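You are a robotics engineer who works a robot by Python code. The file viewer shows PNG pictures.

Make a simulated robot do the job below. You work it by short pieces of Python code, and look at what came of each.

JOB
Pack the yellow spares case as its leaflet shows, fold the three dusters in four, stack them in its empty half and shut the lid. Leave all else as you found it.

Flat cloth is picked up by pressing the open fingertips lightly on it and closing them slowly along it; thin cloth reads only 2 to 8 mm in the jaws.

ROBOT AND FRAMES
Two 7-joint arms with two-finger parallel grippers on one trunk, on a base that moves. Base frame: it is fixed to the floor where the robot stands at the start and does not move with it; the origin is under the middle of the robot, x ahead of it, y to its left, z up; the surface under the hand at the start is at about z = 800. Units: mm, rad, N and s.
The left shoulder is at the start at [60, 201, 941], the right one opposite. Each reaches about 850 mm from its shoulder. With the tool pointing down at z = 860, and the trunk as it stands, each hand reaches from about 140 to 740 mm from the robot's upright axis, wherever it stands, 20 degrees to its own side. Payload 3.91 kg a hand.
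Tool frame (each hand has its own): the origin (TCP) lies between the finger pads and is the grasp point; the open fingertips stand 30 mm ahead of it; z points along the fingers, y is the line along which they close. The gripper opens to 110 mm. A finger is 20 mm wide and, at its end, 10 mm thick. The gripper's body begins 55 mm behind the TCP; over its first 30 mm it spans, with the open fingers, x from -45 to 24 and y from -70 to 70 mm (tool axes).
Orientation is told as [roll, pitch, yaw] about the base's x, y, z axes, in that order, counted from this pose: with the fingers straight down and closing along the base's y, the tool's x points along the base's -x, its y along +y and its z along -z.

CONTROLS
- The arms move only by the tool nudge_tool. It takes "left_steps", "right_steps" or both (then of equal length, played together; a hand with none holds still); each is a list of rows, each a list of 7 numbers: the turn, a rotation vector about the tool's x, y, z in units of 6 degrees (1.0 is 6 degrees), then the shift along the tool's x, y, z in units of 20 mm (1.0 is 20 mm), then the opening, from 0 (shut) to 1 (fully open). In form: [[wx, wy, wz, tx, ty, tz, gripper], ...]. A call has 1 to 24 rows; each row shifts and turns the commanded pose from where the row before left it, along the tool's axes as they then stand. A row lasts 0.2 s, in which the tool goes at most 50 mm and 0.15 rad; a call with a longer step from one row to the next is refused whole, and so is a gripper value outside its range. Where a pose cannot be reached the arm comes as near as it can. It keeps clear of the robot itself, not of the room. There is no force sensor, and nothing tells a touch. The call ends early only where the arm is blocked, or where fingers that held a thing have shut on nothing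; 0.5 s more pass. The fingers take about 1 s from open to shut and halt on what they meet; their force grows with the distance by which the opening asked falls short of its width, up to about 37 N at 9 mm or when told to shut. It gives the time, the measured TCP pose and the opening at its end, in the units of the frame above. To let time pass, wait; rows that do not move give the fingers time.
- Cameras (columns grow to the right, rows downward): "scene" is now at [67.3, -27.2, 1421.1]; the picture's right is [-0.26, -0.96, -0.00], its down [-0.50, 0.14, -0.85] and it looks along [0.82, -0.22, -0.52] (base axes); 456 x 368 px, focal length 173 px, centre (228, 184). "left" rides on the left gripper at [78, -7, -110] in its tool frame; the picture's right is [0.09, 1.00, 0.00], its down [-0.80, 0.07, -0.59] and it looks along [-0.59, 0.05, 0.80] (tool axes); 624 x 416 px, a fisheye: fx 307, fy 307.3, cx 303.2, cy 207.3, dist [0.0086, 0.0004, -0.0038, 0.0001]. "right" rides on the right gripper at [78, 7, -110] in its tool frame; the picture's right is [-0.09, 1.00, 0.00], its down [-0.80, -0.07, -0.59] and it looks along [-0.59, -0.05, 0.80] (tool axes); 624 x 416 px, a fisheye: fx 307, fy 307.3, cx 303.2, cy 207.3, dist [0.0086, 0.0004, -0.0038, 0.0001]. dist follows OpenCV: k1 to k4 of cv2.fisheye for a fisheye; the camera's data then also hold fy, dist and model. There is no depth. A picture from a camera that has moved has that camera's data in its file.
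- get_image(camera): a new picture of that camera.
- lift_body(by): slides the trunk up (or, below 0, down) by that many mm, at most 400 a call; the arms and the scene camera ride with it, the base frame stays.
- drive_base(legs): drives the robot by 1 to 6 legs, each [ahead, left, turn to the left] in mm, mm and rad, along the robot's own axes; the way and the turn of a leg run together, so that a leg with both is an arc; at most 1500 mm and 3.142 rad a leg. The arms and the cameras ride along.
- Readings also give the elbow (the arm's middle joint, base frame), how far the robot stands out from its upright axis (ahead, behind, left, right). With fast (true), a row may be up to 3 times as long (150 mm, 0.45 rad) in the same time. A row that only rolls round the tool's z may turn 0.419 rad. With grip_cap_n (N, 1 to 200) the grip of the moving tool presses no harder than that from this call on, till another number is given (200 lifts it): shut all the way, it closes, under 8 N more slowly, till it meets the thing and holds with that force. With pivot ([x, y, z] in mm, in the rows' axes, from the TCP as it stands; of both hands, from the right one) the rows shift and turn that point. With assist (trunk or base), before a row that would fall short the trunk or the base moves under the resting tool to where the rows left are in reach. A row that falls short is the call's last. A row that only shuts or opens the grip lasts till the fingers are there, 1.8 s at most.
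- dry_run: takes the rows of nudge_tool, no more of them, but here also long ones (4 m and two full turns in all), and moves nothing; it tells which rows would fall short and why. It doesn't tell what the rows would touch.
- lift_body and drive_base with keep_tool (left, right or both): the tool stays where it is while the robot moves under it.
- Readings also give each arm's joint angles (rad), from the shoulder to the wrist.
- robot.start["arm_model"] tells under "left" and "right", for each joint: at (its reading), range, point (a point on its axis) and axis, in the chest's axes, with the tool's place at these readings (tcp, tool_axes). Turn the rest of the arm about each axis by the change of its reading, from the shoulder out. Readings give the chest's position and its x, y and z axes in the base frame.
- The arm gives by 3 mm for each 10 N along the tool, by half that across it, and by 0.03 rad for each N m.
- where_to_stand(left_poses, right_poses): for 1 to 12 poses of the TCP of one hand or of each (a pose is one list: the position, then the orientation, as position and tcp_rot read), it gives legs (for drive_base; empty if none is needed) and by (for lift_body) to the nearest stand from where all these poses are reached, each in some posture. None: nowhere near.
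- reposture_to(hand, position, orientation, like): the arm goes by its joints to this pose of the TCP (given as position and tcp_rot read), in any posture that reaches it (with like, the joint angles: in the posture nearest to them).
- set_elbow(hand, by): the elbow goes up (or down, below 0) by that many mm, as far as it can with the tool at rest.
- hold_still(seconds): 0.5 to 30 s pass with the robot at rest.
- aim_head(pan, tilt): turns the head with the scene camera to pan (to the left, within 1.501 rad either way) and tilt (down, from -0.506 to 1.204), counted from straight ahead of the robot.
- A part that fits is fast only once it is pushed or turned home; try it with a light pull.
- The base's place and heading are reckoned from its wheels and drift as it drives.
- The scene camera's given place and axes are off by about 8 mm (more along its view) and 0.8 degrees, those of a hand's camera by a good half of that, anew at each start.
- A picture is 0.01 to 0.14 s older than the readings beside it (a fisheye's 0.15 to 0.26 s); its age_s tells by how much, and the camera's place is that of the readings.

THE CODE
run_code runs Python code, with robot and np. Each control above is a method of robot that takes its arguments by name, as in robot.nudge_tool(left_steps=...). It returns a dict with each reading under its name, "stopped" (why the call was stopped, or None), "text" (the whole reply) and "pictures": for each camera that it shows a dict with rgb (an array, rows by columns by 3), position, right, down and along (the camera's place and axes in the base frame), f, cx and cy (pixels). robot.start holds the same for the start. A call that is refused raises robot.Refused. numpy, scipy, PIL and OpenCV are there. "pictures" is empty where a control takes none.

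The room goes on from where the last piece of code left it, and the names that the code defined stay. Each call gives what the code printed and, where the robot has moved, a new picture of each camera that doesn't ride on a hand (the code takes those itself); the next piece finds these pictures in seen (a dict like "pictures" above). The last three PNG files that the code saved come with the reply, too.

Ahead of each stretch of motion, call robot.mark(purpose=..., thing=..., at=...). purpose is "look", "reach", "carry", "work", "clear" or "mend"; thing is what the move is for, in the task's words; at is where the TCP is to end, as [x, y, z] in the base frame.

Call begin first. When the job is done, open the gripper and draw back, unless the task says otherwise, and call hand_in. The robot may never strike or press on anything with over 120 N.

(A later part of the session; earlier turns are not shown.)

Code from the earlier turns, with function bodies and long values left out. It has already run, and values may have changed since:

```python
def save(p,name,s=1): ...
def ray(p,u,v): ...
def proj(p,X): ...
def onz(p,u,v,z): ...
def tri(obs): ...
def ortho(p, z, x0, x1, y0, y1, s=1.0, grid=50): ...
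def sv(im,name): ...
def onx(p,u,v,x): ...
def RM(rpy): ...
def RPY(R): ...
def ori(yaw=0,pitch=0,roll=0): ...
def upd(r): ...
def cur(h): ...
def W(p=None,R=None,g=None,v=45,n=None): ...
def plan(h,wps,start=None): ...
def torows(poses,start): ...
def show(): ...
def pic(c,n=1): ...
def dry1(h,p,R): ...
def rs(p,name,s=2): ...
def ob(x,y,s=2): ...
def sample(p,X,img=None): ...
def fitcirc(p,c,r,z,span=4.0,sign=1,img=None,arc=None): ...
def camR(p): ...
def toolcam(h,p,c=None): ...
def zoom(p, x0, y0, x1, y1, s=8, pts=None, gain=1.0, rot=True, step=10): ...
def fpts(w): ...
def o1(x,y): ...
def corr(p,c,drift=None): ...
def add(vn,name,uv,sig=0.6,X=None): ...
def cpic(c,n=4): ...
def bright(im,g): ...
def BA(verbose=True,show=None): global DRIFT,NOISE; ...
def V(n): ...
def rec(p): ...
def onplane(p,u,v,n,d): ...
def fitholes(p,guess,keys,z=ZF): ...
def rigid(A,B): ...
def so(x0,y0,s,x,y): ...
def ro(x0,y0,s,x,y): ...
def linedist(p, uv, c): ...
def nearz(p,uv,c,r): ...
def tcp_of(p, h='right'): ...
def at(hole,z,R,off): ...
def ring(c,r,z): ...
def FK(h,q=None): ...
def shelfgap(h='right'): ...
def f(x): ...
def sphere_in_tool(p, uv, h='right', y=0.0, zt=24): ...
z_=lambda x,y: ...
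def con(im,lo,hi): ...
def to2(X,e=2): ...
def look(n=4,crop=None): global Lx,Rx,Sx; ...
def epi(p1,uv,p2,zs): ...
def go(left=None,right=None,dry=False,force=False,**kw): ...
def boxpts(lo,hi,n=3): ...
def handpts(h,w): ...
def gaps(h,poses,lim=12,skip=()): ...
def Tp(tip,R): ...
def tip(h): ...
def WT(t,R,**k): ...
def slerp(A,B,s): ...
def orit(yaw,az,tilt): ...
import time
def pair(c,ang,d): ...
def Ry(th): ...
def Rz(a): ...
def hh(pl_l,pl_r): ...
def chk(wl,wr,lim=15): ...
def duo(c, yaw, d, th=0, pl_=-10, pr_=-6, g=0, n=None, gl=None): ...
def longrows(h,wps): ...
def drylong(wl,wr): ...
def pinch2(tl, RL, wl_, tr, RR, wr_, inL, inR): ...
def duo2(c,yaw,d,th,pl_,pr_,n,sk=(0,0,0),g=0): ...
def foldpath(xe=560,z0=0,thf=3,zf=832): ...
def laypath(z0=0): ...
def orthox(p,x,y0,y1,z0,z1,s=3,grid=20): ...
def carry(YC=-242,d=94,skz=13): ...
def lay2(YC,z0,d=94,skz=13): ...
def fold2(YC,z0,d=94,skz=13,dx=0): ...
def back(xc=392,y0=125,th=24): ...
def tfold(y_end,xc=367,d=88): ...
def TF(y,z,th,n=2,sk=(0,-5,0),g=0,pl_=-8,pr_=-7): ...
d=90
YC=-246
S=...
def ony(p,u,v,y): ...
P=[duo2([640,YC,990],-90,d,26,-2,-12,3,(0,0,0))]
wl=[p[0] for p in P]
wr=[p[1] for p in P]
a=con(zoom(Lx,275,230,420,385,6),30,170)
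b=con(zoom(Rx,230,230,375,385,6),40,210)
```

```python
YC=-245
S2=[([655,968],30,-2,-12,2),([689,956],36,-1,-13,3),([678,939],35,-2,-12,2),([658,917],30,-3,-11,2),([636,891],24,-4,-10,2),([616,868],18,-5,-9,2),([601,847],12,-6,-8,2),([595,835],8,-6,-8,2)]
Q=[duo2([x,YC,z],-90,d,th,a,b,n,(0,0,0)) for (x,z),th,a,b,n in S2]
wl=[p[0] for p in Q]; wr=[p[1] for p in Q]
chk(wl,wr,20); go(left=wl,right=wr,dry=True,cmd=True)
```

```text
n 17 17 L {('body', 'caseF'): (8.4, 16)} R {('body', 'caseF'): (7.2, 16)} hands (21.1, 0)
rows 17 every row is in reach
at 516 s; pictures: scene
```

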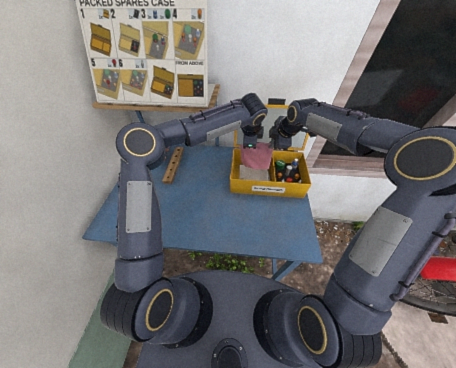

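```python
robot.mark(purpose='carry',thing='pink duster',at=[591,-200,865])
go(left=wl[:5],right=wr[:5],cmd=True)
look(5)
a=con(zoom(Lx,200,170,430,385,4),20,150); b=con(zoom(Rx,220,170,450,385,4),30,190)
sv(np.hstack([a,b]),'z.png')
print(tip('left'),tip('right'))
```

```text
rows 11
left [ 621.5 -199.   917.6] [ 24.4  -3.4 -91.8] w 3.4 elbow [361.0, 68.0, 1163.0] q [-0.019, 1.084, 0.799, 1.267, -1.356, 1.105, -0.506]
right [ 622.4 -294.3  916.2] [-24.   -8.8  94.1] w 3.4 elbow [289.0, -444.0, 1251.0] q [-0.106, 0.756, 0.105, 1.433, -0.501, 0.628, -1.159]
t 518.9 base [2.1, -180.1, -0.0] chest [3.1, -179.6, 1011.7]
[ 633.8 -201.   890.3] [ 634.3 -289.2  889.1]
at 519 s; pictures: scene, z.png
```

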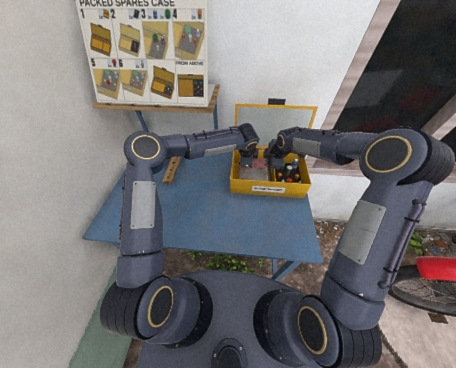

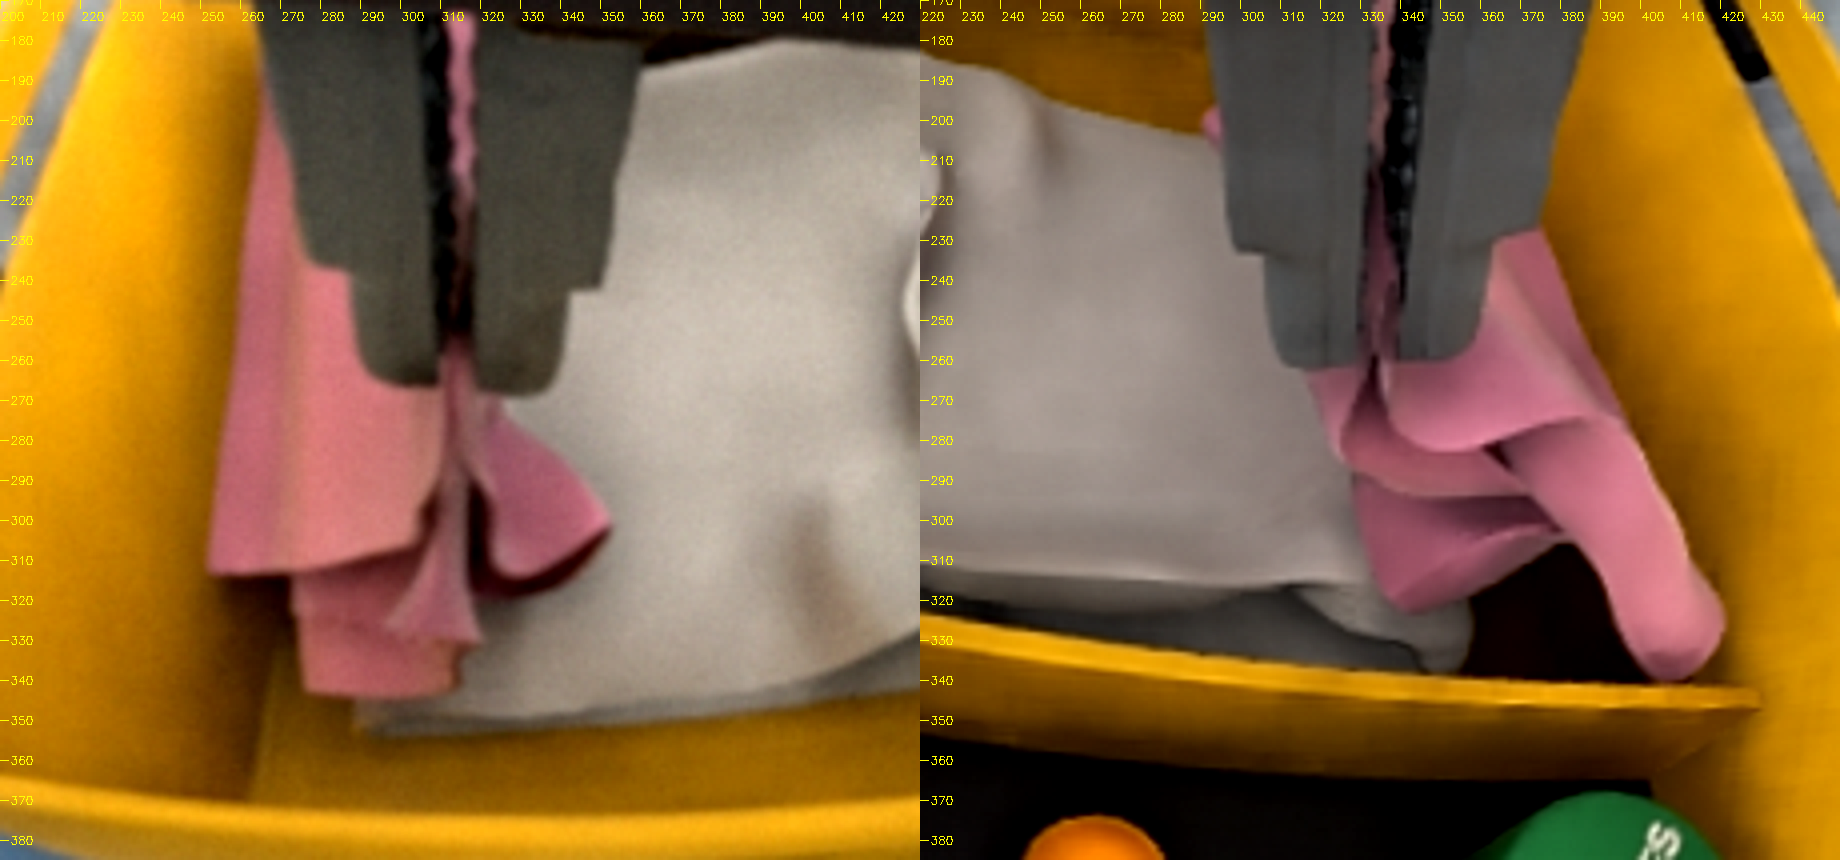

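```python
for nm,uv in [('low end',(341,322)),('z apex',(381,303)),('up end',(408,340)),('up kink',(392,275)),('bulge',(325,283))]:
    print(nm,[ony(Rx,*o1(*uv),y) for y in (-298,-308)],onz(Rx,*o1(*uv),822))
for nm,uv in [('up end',(252,313)),('wide end',(276,343)),('bulge',(352,301)),('wide2',(314,342))]:
    print(nm,[ony(Lx,*o1(*uv),y) for y in (-170,-185)],onz(Lx,*o1(*uv),818))
sv(con(zoom(Rx,300,240,440,360,9),20,170),'z.png'); sv(con(zoom(Lx,235,240,375,360,9),20,140),'l.png'); sv(zoom(Sx,225,135,295,190,14,rot=False),'s.png')
```

```text
low end [array([ 670.6, -298. ,  824.5]), array([ 660.1, -308. ,  843.4])] [ 671.9 -296.7  822. ]
z apex [array([ 684.5, -298. ,  855.5]), array([ 672.5, -308. ,  871. ])] [ 710.3 -276.5  822. ]
up end [array([ 748.9, -298. ,  799.1]), array([ 729.9, -308. ,  820.7])] [ 728.8 -308.6  822. ]
up kink [array([ 673.1, -298. ,  885.8]), array([ 662.3, -308. ,  898. ])] [ 729.1 -245.9  822. ]
bulge [array([ 639. , -298. ,  868.8]), array([ 632. , -308. ,  882.9])] [ 662.5 -264.8  822. ]
up end [array([ 674. , -170. ,  882.4]), array([ 701.6, -185. ,  847.7])] [ 725.3 -197.8  818. ]
wide end [array([ 693.2, -170. ,  823.9]), array([ 725.9, -185. ,  773.7])] [ 697.  -171.8  818. ]
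bulge [array([ 613.4, -170. ,  888.7]), array([ 625. , -185. ,  855.7])] [ 638.2 -202.2  818. ]
wide2 [array([ 661.6, -170. ,  825.6]), array([ 686. , -185. ,  775.9])] [ 665.4 -172.3  818. ]
at 519 s; pictures: z.png, l.png, s.png
```

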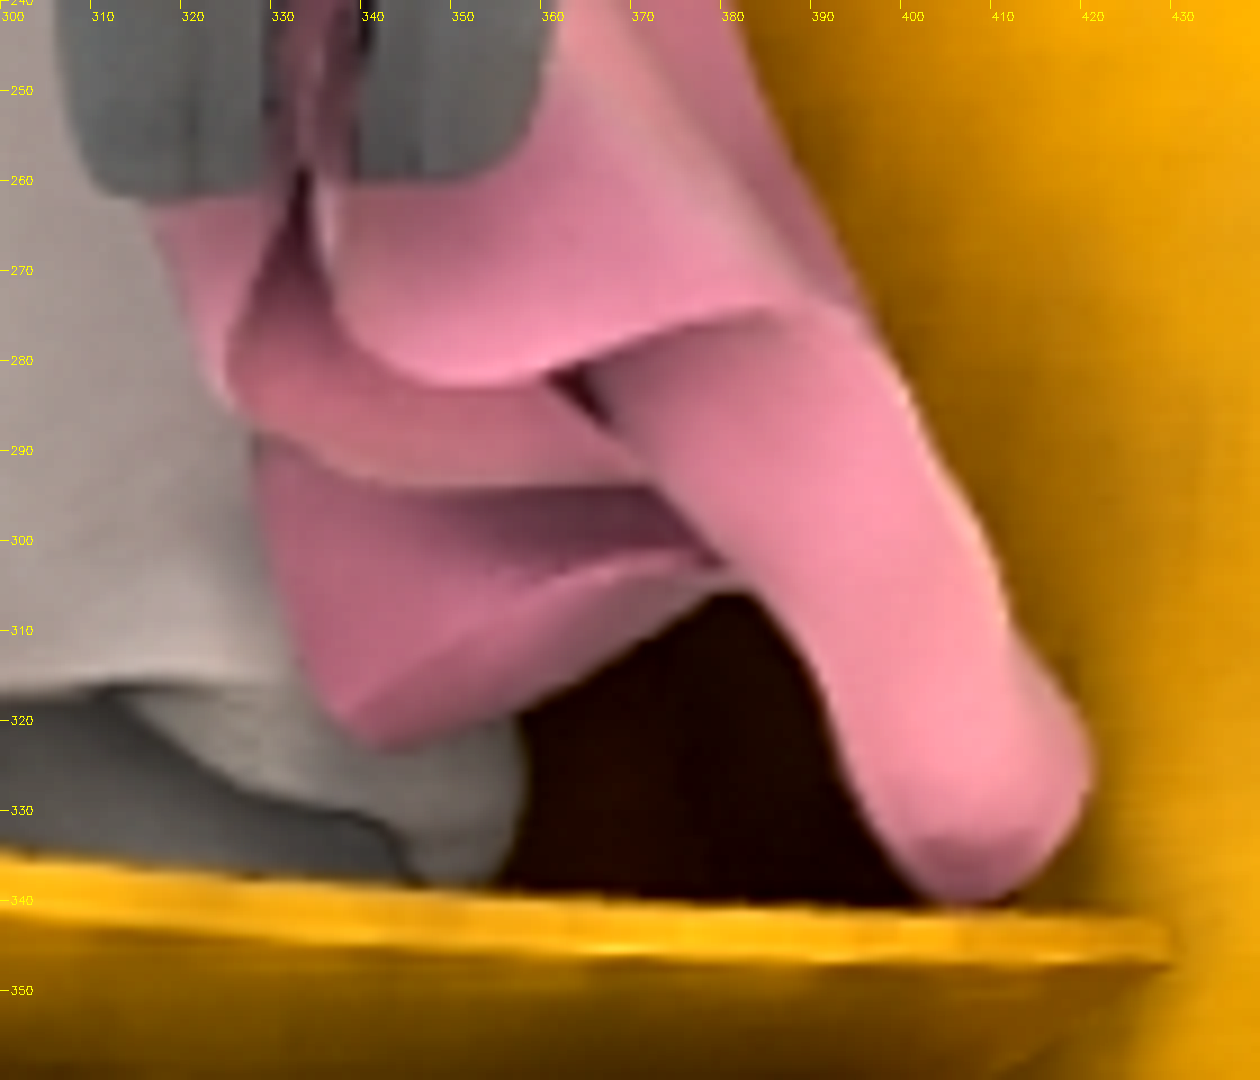

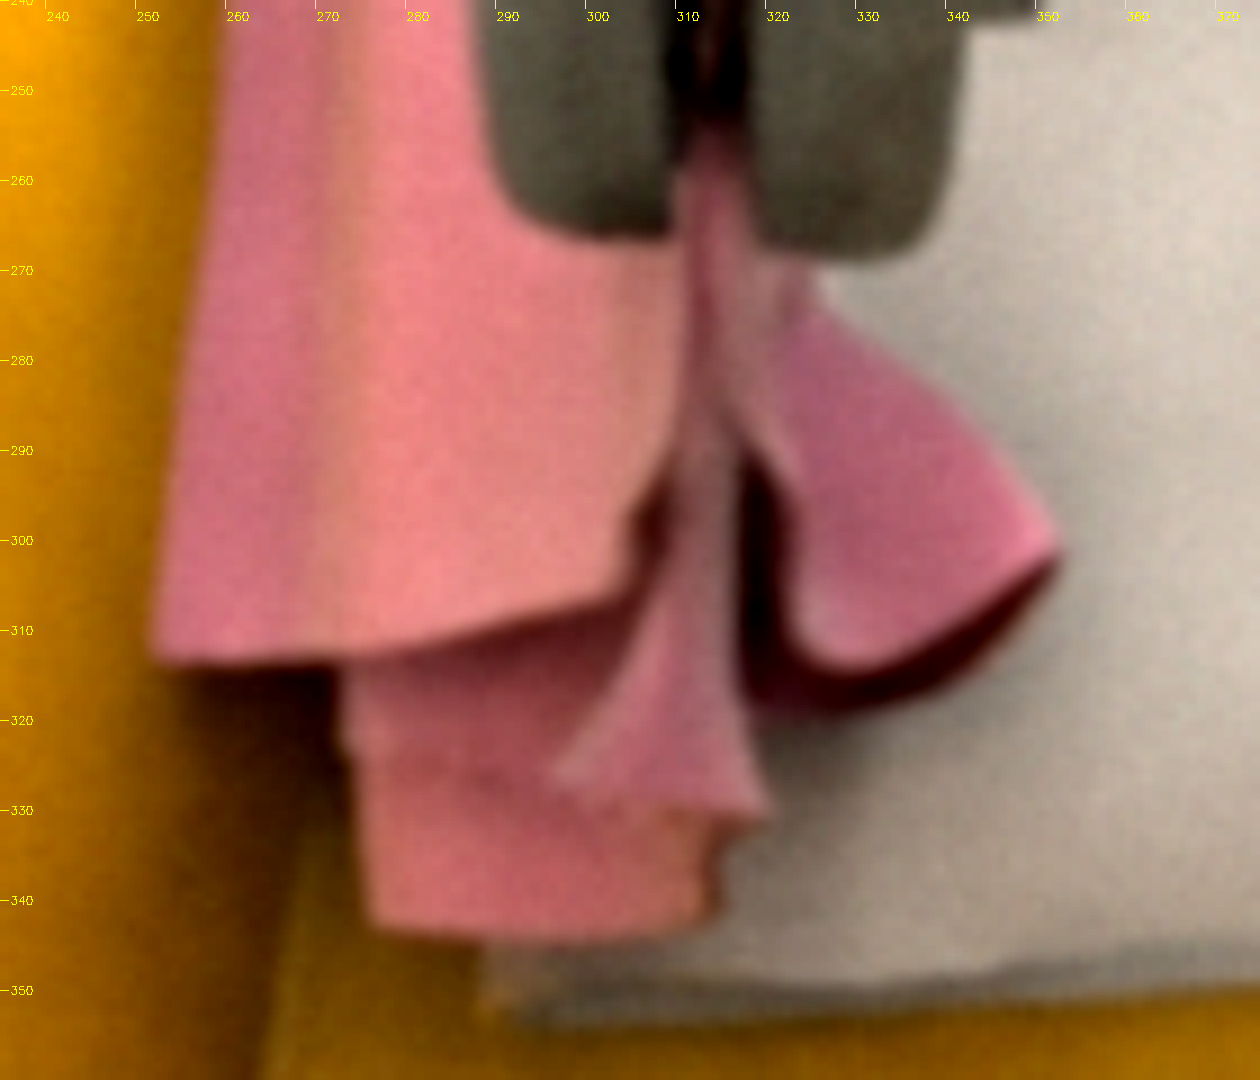

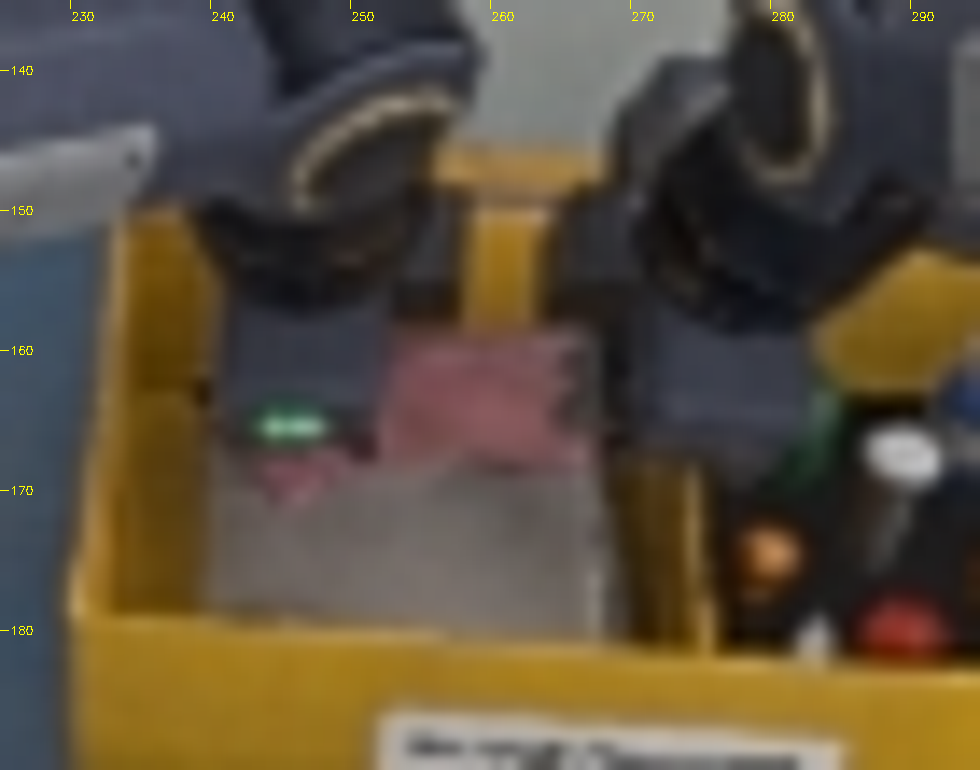

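```python
def LQ(S,g=0):
    Q=[duo2([x,YC,z],-90,d,th,a,b,n,(0,0,0),g=g) for (x,z),th,a,b,n in S]
    return [p[0] for p in Q],[p[1] for p in Q]
for th in (24,28,31,34):
    wl,wr=LQ([([650,935],24,-3,-11,2),([675,968],th-2,-2,-12,2),([696,968],th,-1,-13,2)])
    chk(wl,wr,22); print(th,drylong(wl,wr))
```

```text
n 6 6 L {('cam', 'shelf'): (21.7, 4)} R {} hands (20.3, 0)
24 every row is in reach
n 6 6 L {} R {} hands (20.3, 0)
28 every row is in reach
n 6 6 L {} R {} hands (20.3, 0)
31 every row is in reach
n 6 6 L {} R {} hands (20.3, 0)
34 every row is in reach
at 519 s; pictures: scene
```

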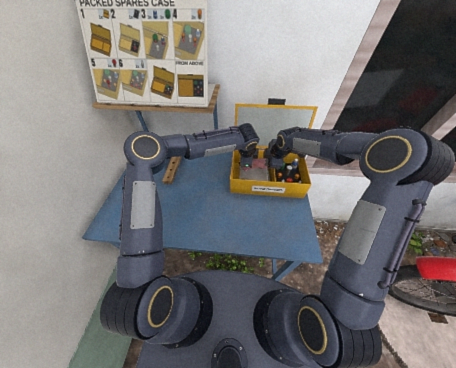

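```python
wl,wr=LQ([([652,935],24,-3,-11,2),([676,968],25,-2,-12,2),([697,966],27,-1,-13,2)])
robot.mark(purpose='mend',thing='pink duster',at=[683,-200,993])
go(left=wl,right=wr,cmd=True)
time.sleep(0.7)
look(5)
a=con(zoom(Lx,250,220,420,385,5),20,150); b=con(zoom(Rx,220,220,390,385,5),30,190)
sv(np.hstack([a,b]),'z.png'); sv(zoom(Sx,225,125,295,185,14,rot=False),'s.png')
print(tip('left'),tip('right'))
```

```text
rows 6
left [ 680.8 -201.4  992.2] [ 26.9  -0.9 -90.7] w 3.4 elbow [364.0, 23.0, 1163.0] q [-0.157, 1.133, 0.813, 0.866, -1.316, 1.269, -0.75]
right [ 681.8 -296.5  990.4] [-27.5 -11.3  96. ] w 3.4 elbow [302.0, -446.0, 1238.0] q [-0.073, 0.808, 0.202, 1.103, -0.428, 0.84, -1.311]
t 520.9 base [2.1, -180.1, -0.0] chest [3.3, -179.8, 1012.1]
[ 694.4 -202.   965.4] [ 695.  -289.9  964.3]
at 521 s; pictures: scene, z.png, s.png
```

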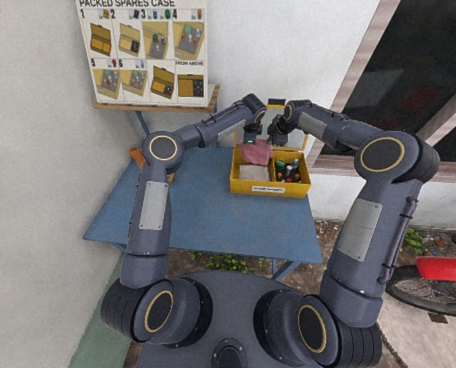

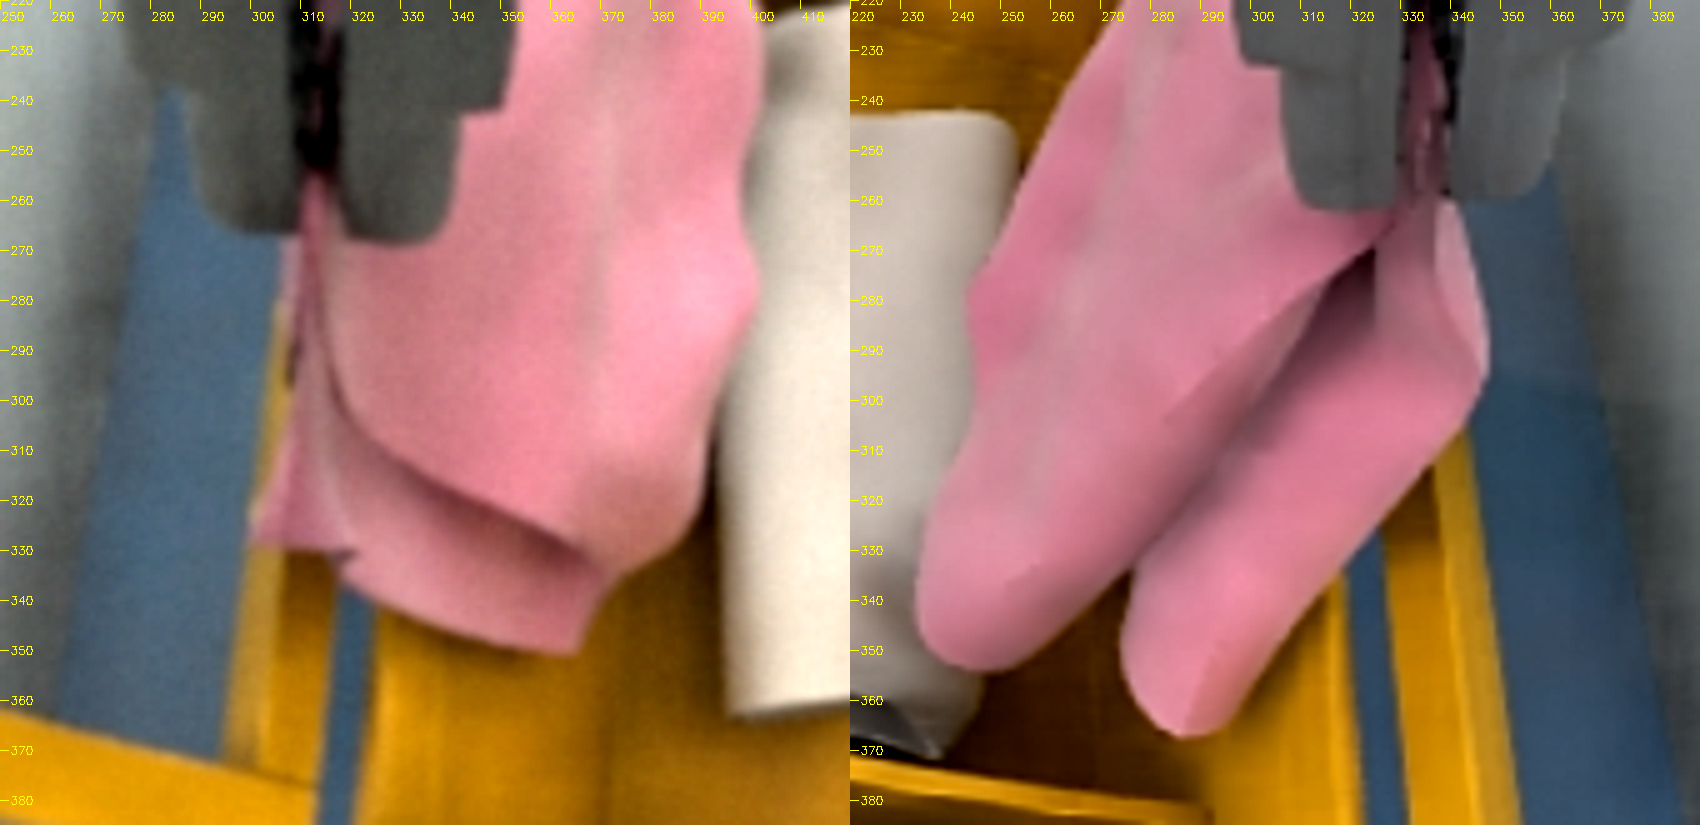

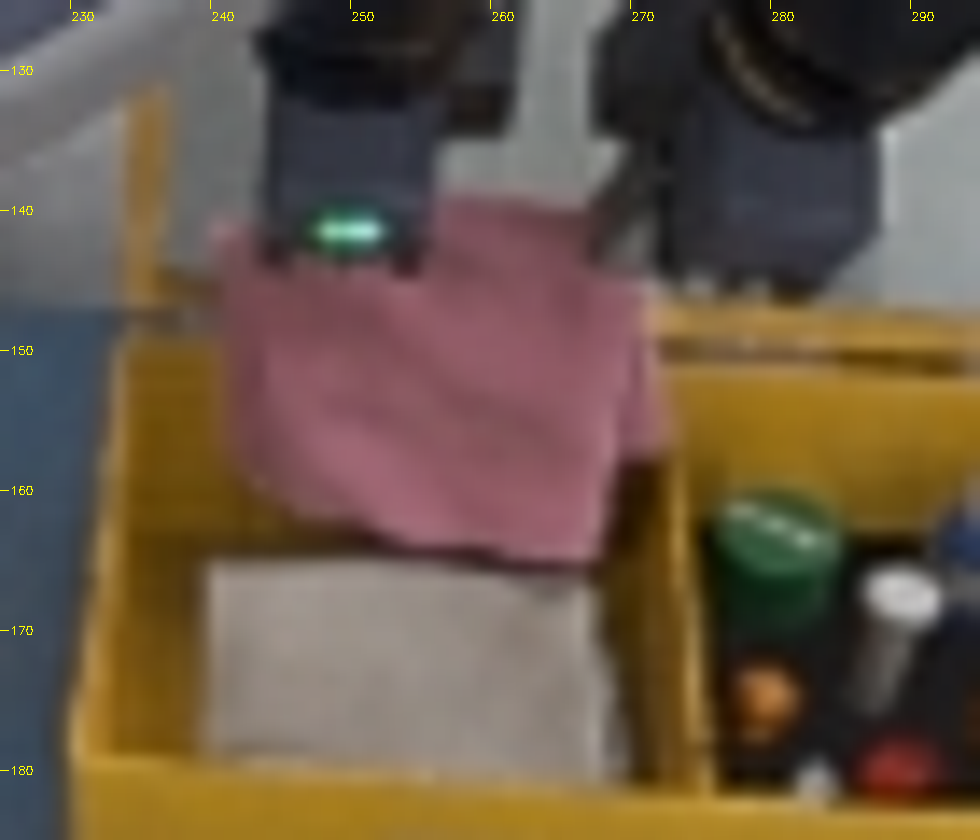

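```python
print('low end',tri([(Rx,*o1(246,354)),(Sx,267-.5,165.3-.5)]))
print('up end',tri([(Rx,*o1(287,367)),(Sx,272-.5,157.7-.5)]))
print('low mid',tri([(Rx,*o1(243,280)),(Lx,*o1(401.5,277)),(Sx,254-.5,164-.5)]))
print('B',tri([(Lx,*o1(365,351)),(Sx,242.5-.5,158.5-.5)]))
print('grey back L',tri([(Lx,*o1(396,362)),(Rx,*o1(248,244)),(Sx,240-.5,165-.5)]))
print('grey back R',[onz(Rx,*o1(246,355),z) for z in (815,825)],[onz(Sx,267-.5,166.5-.5,z) for z in (815,825)])
```

```text
low end (array([ 683.9, -301.2,  833.4]), [2.1, 2.1])
up end (array([ 705.4, -321. ,  867.2]), [2.5, 2.5])
low mid (array([ 675.4, -236. ,  844.9]), [0.8, 1.3, 1.2])
B (array([ 711.2, -175.6,  841.2]), [2.3, 2.3])
grey back L (array([ 684.9, -166.6,  820.1]), [3.7, 4.0, 0.7])
grey back R [array([ 689.7, -292.6,  815. ]), array([ 687.3, -296.7,  825. ])] [array([ 691.7, -305.9,  815. ]), array([ 681.7, -303.8,  825. ])]
at 521 s; pictures: none, as the robot has not moved
```

```python
S=[([685,958],24,-2,-12,1),([664,951],19,-3,-11,2),([642,940],16,-4,-10,2),([623,921],14,-5,-9,2),([609,897],12,-6,-8,2)]
S3=[([599,865],10,-6,-8,2),([592,838],8,-6,-8,2)]
wl,wr=LQ(S+S3); chk(wl,wr,20); print(drylong(wl,wr))
robot.mark(purpose='carry',thing='pink duster',at=[588,-200,867])
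go(left=wl[:5],right=wr[:5],cmd=True)
look(5)
a=con(zoom(Lx,200,190,400,385,4),20,150); b=con(zoom(Rx,270,190,470,385,4),30,190)
sv(np.hstack([a,b]),'z.png')
print(tip('left'),tip('right'))
```

```text
n 13 13 L {('body', 'caseF'): (12.5, 12)} R {('body', 'caseF'): (11.4, 12)} hands (21.4, 8)
every row is in reach
rows 9
left [ 600.3 -198.3  925.3] [ 12.3  -5.8 -91.4] w 3.0 elbow [365.0, 70.0, 1153.0] q [-0.003, 1.11, 0.878, 1.164, -1.166, 1.272, -0.648]
right [ 600.9 -294.1  924.3] [-12.1  -7.7  91.6] w 3.4 elbow [294.0, -441.0, 1247.0] q [-0.11, 0.778, 0.143, 1.325, -0.436, 0.922, -1.18]
t 523.5 base [2.1, -180.1, -0.0] chest [3.1, -179.6, 1011.3]
[ 606.6 -201.4  896.1] [ 607.1 -290.   895.2]
at 523 s; pictures: scene, z.png
```

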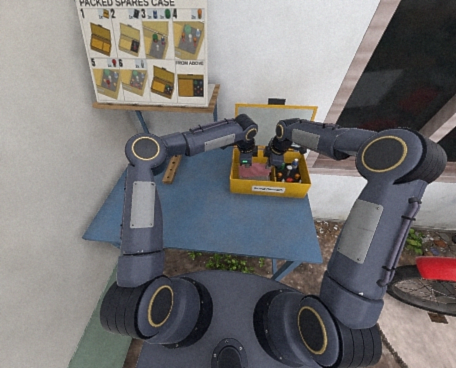

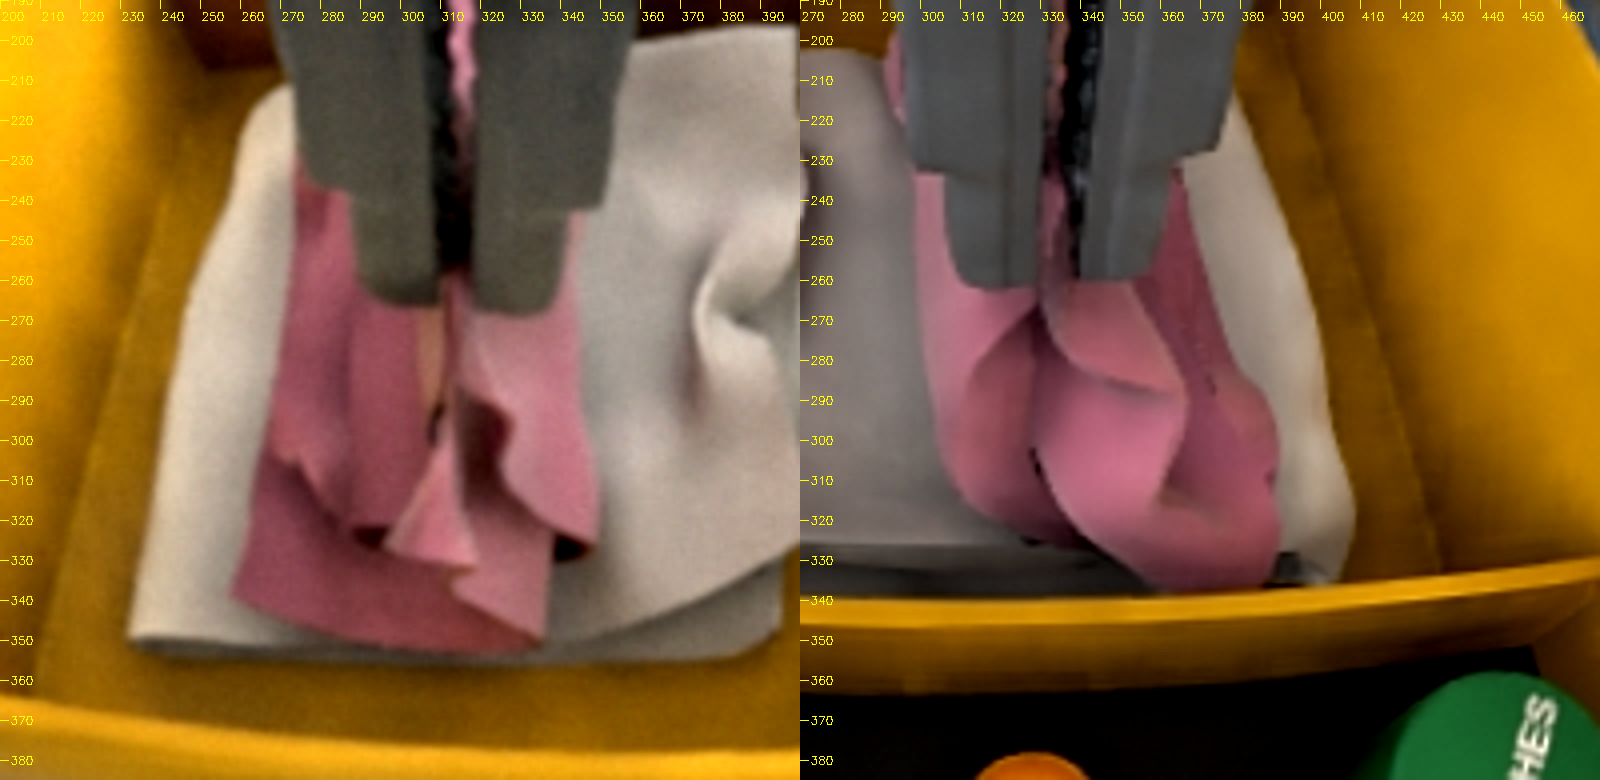

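```python
print('B',onz(Lx,*o1(258,338),816),'A',onz(Lx,*o1(272,303),820),'L sag',onz(Lx,*o1(335,351),816),onz(Lx,*o1(349,326),816))
print('R end',onz(Rx,*o1(389,320),820),onz(Rx,*o1(372,270),820),'R sag',onz(Rx,*o1(310,315),818))
sv(con(zoom(Rx,290,220,420,350,9),20,190),'z.png'); sv(con(zoom(Lx,235,220,365,360,9),20,150),'l.png')
```

```text
B [ 667.8 -177.1  816. ] A [ 659.9 -205.8  820. ] L sag [ 608.2 -169.8  816. ] [ 599.2 -189.1  816. ]
R end [ 667.9 -298.7  820. ] [ 662.5 -252.9  820. ] R sag [ 608.5 -292.7  818. ]
at 523 s; pictures: z.png, l.png
```

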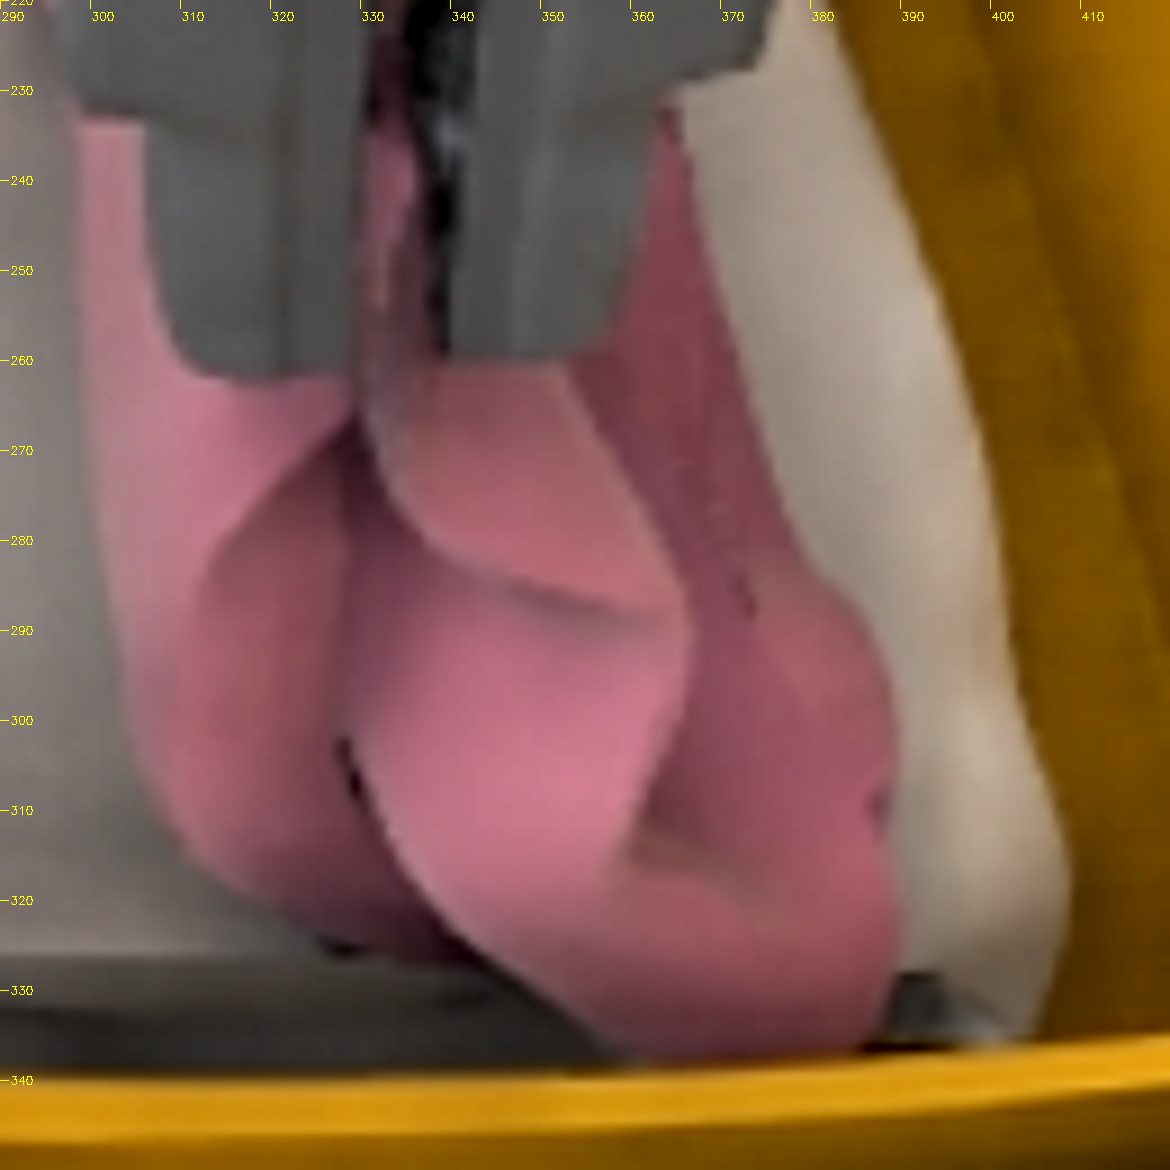

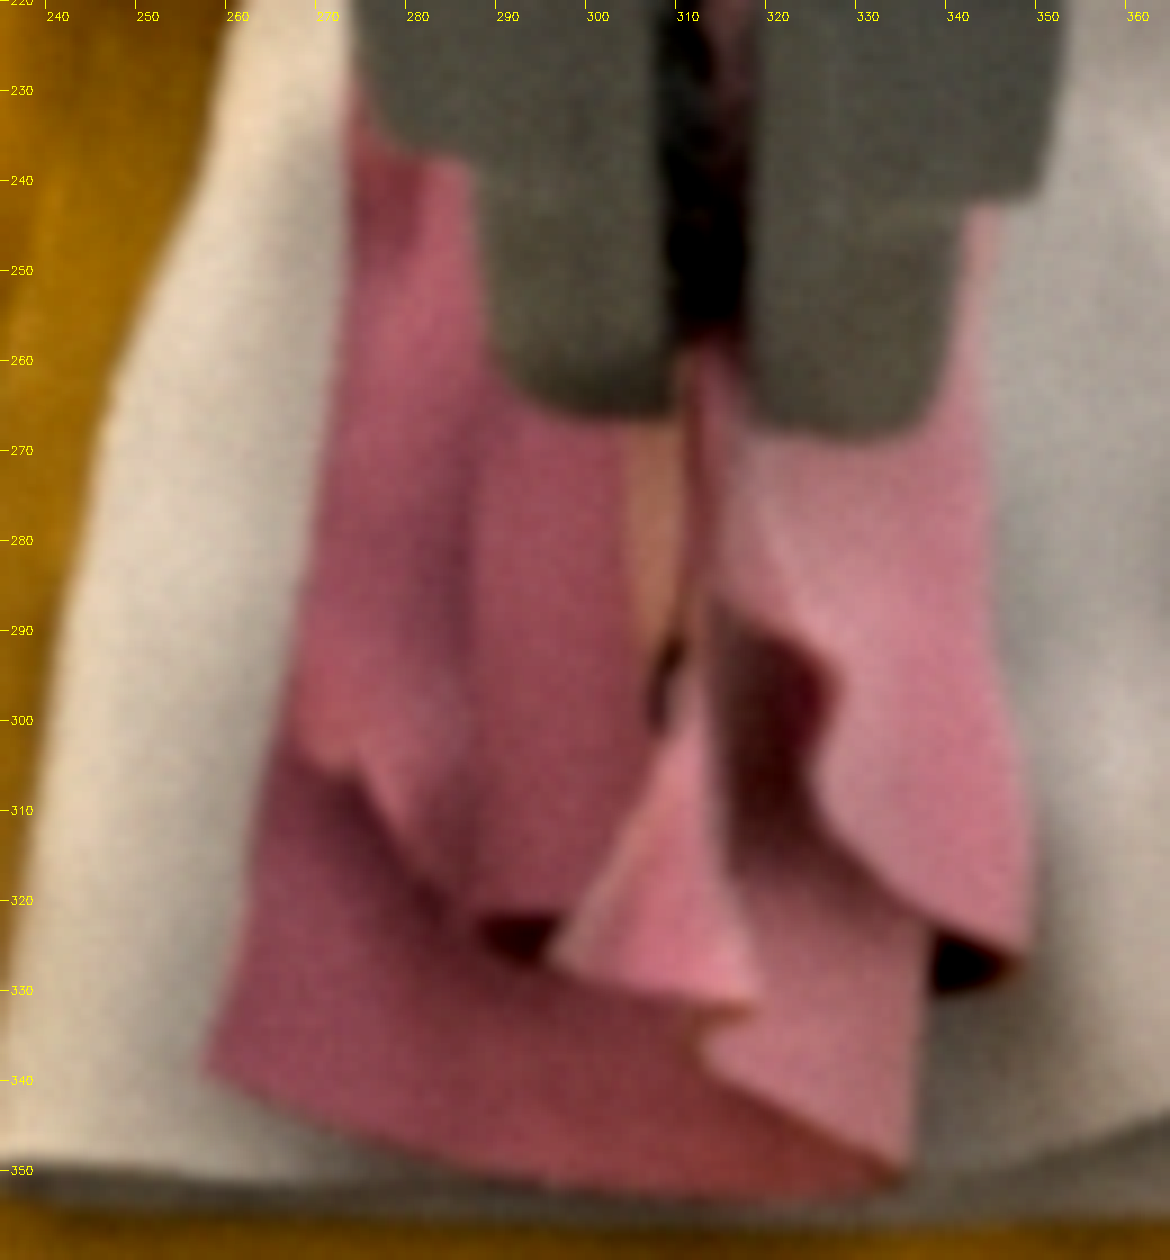

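```python
wl,wr=LQ([([597,876],10,-6,-8,1),([583,854],7,-6,-8,2),([574,839],4,-6,-8,2)])
wl2,wr2=LQ([([574,839],4,-6,-8,1),([574,839],4,-6,-8,1),([562,835],2,-6,-8,2),([550,834],0,-6,-8,2),([551,870],2,-6,-8,2),([560,930],8,-6,-8,2)],g=16/110)
chk(wl+wl2,wr+wr2,15); print(drylong(wl+wl2,wr+wr2))
go(left=wl,right=wr,cmd=True,quiet=True)
robot.mark(purpose='clear',thing='pink duster',at=[556,-197,960])
go(left=wl2,right=wr2,cmd=True)
look(5)
rs(Lx,'l.png'); rs(Rx,'r.png')
sv(np.hstack([ortho(Lx,825,520,720,-335,-135,4,10),ortho(Rx,825,520,720,-335,-135,4,10)]),'o.png')
print(tip('left'),tip('right'))
```

```text
n 15 15 L {('finger', 'caseF'): (4.8, 11)} R {('finger', 'caseF'): (4.8, 11)} hands (21.4, 0)
every row is in reach
rows 10
left [ 552.3 -197.2  958.3] [  8.1  -5.8 -91.1] w 16.3 elbow [349.0, 83.9, 1178.0] q [0.014, 1.016, 0.932, 1.279, -1.075, 1.354, -0.586]
right [ 554.1 -293.   958.4] [-7.6 -8.  91. ] w 15.6 elbow [263.0, -451.0, 1272.0] q [-0.124, 0.656, 0.171, 1.422, -0.396, 1.026, -1.155]
t 528.9 base [2.1, -180.1, -0.0] chest [2.9, -179.6, 1011.5]
[ 556.5 -200.3  928.7] [ 558.  -288.8  929. ]
at 529 s; pictures: scene, l.png, r.png, o.png
```

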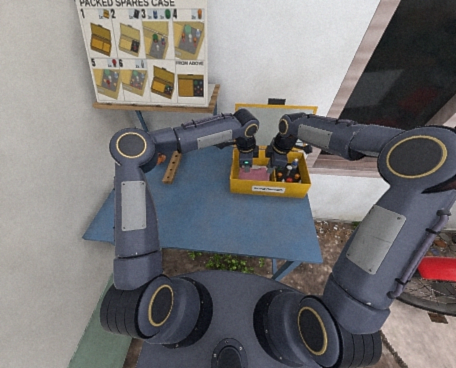

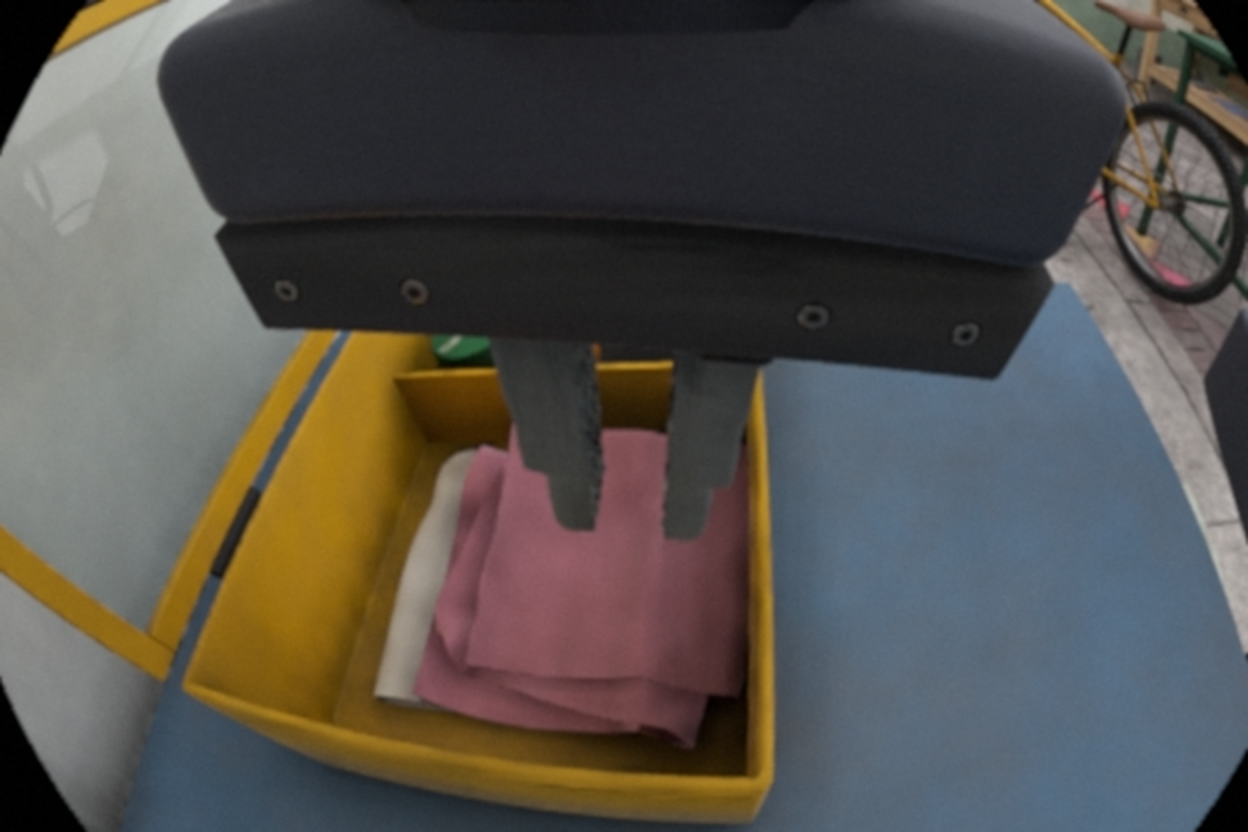

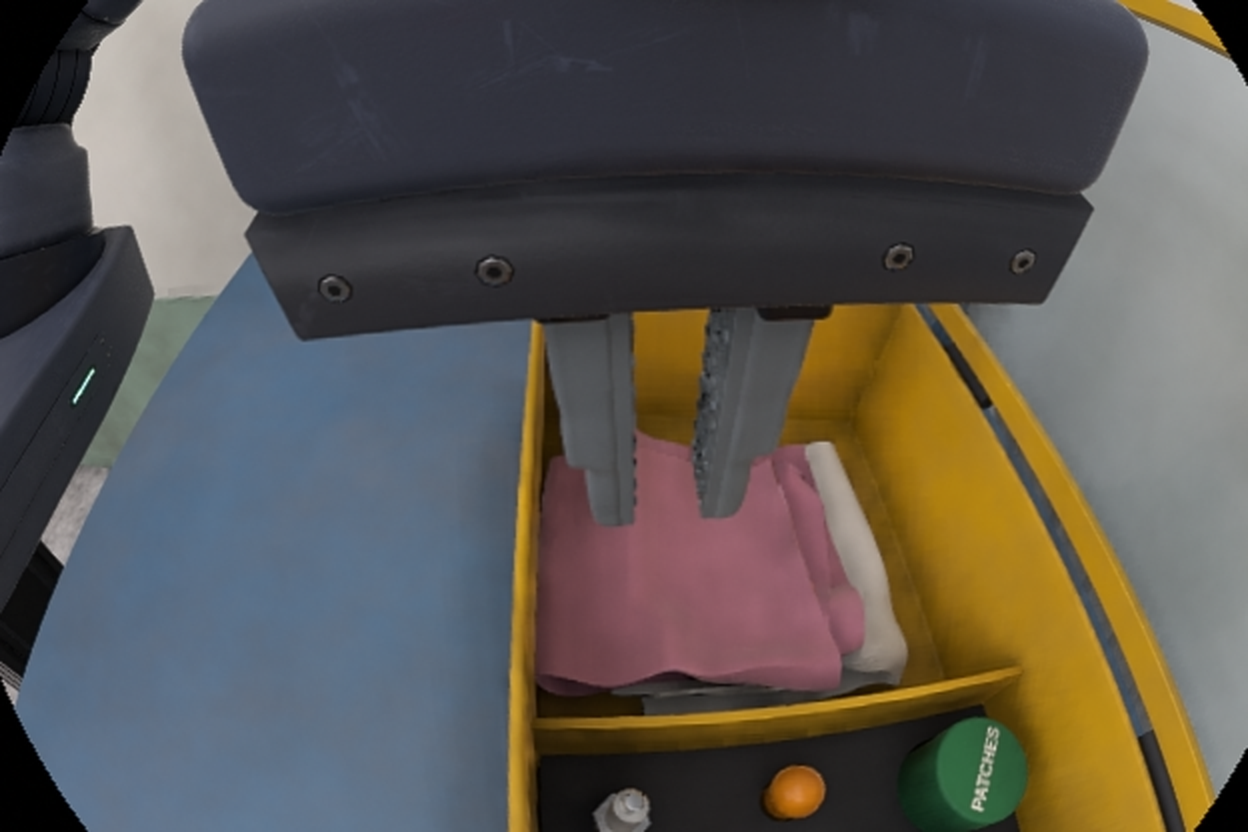

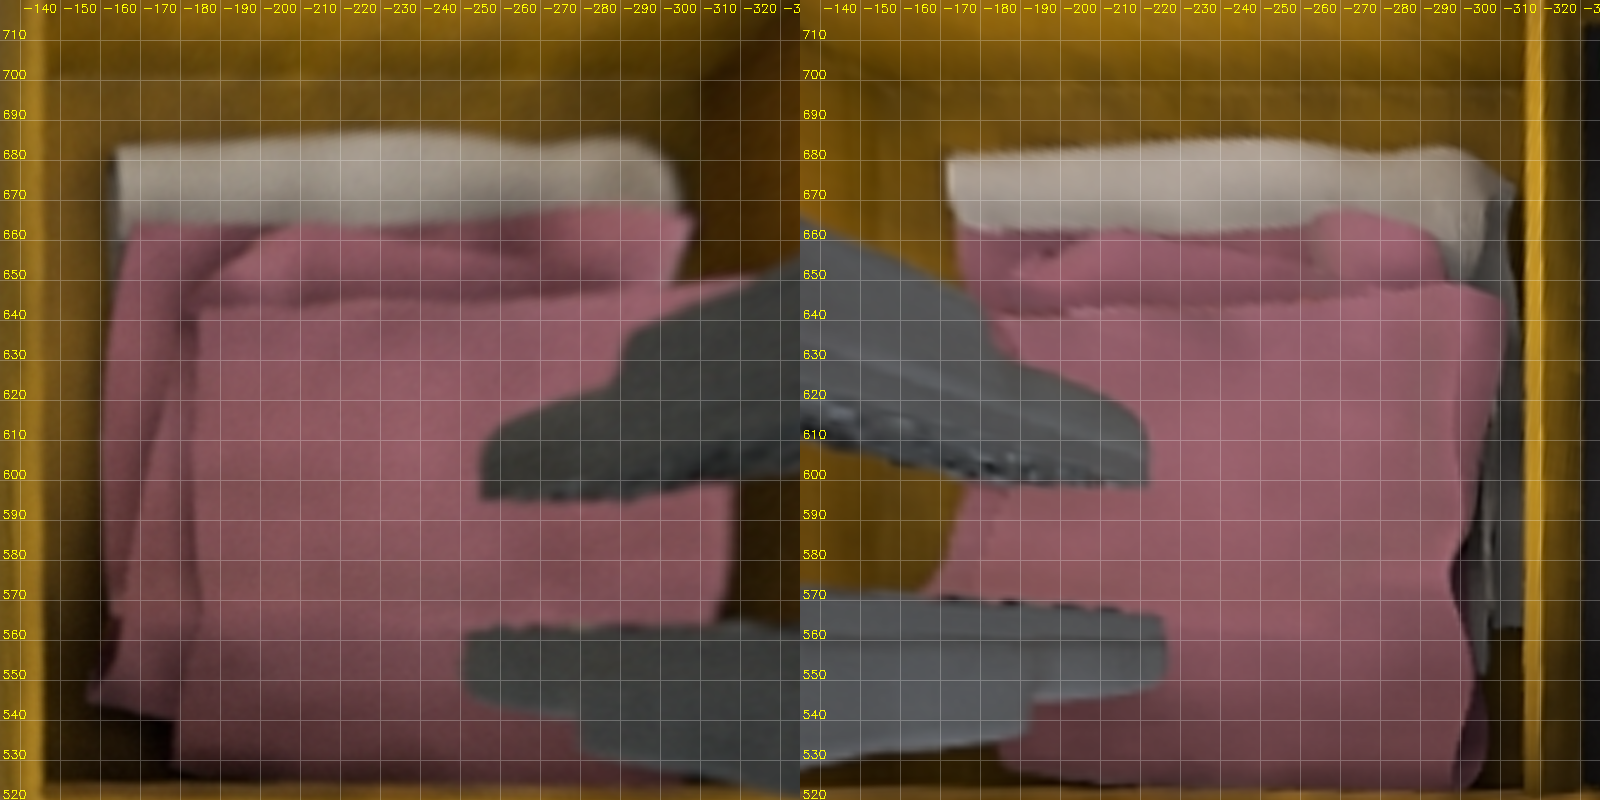

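```python
wl=[WT([535,-110,965],Ry(12)@ori(-75,-5,0),g=0.2,n=3),WT([515,80,965],Ry(20)@ori(-35,0,0),g=0.3,n=6),WT([545,270,925],ori(0,-26,0),g=0.4,n=6)]
wr=[WT([520,-280,975],Ry(8)@ori(90,-14,0),g=0.2,n=3),WT([450,-215,1000],ori(90,-32,0),g=0.3,n=6),WT([400,-150,1005],ori(90,-45,0),g=0.4,n=6)]
chk(wl,wr,40); go(left=wl,right=wr,dry=True,cmd=True)
sv(con(zoom(Sx,120,135,190,185,16,rot=False),20,200),'s.png')
```

```text
n 15 15 L {('finger', 'caseF'): (38.3, 0)} R {} hands (45.0, 0)
rows 15 every row is in reach
at 529 s; pictures: scene, s.png
```

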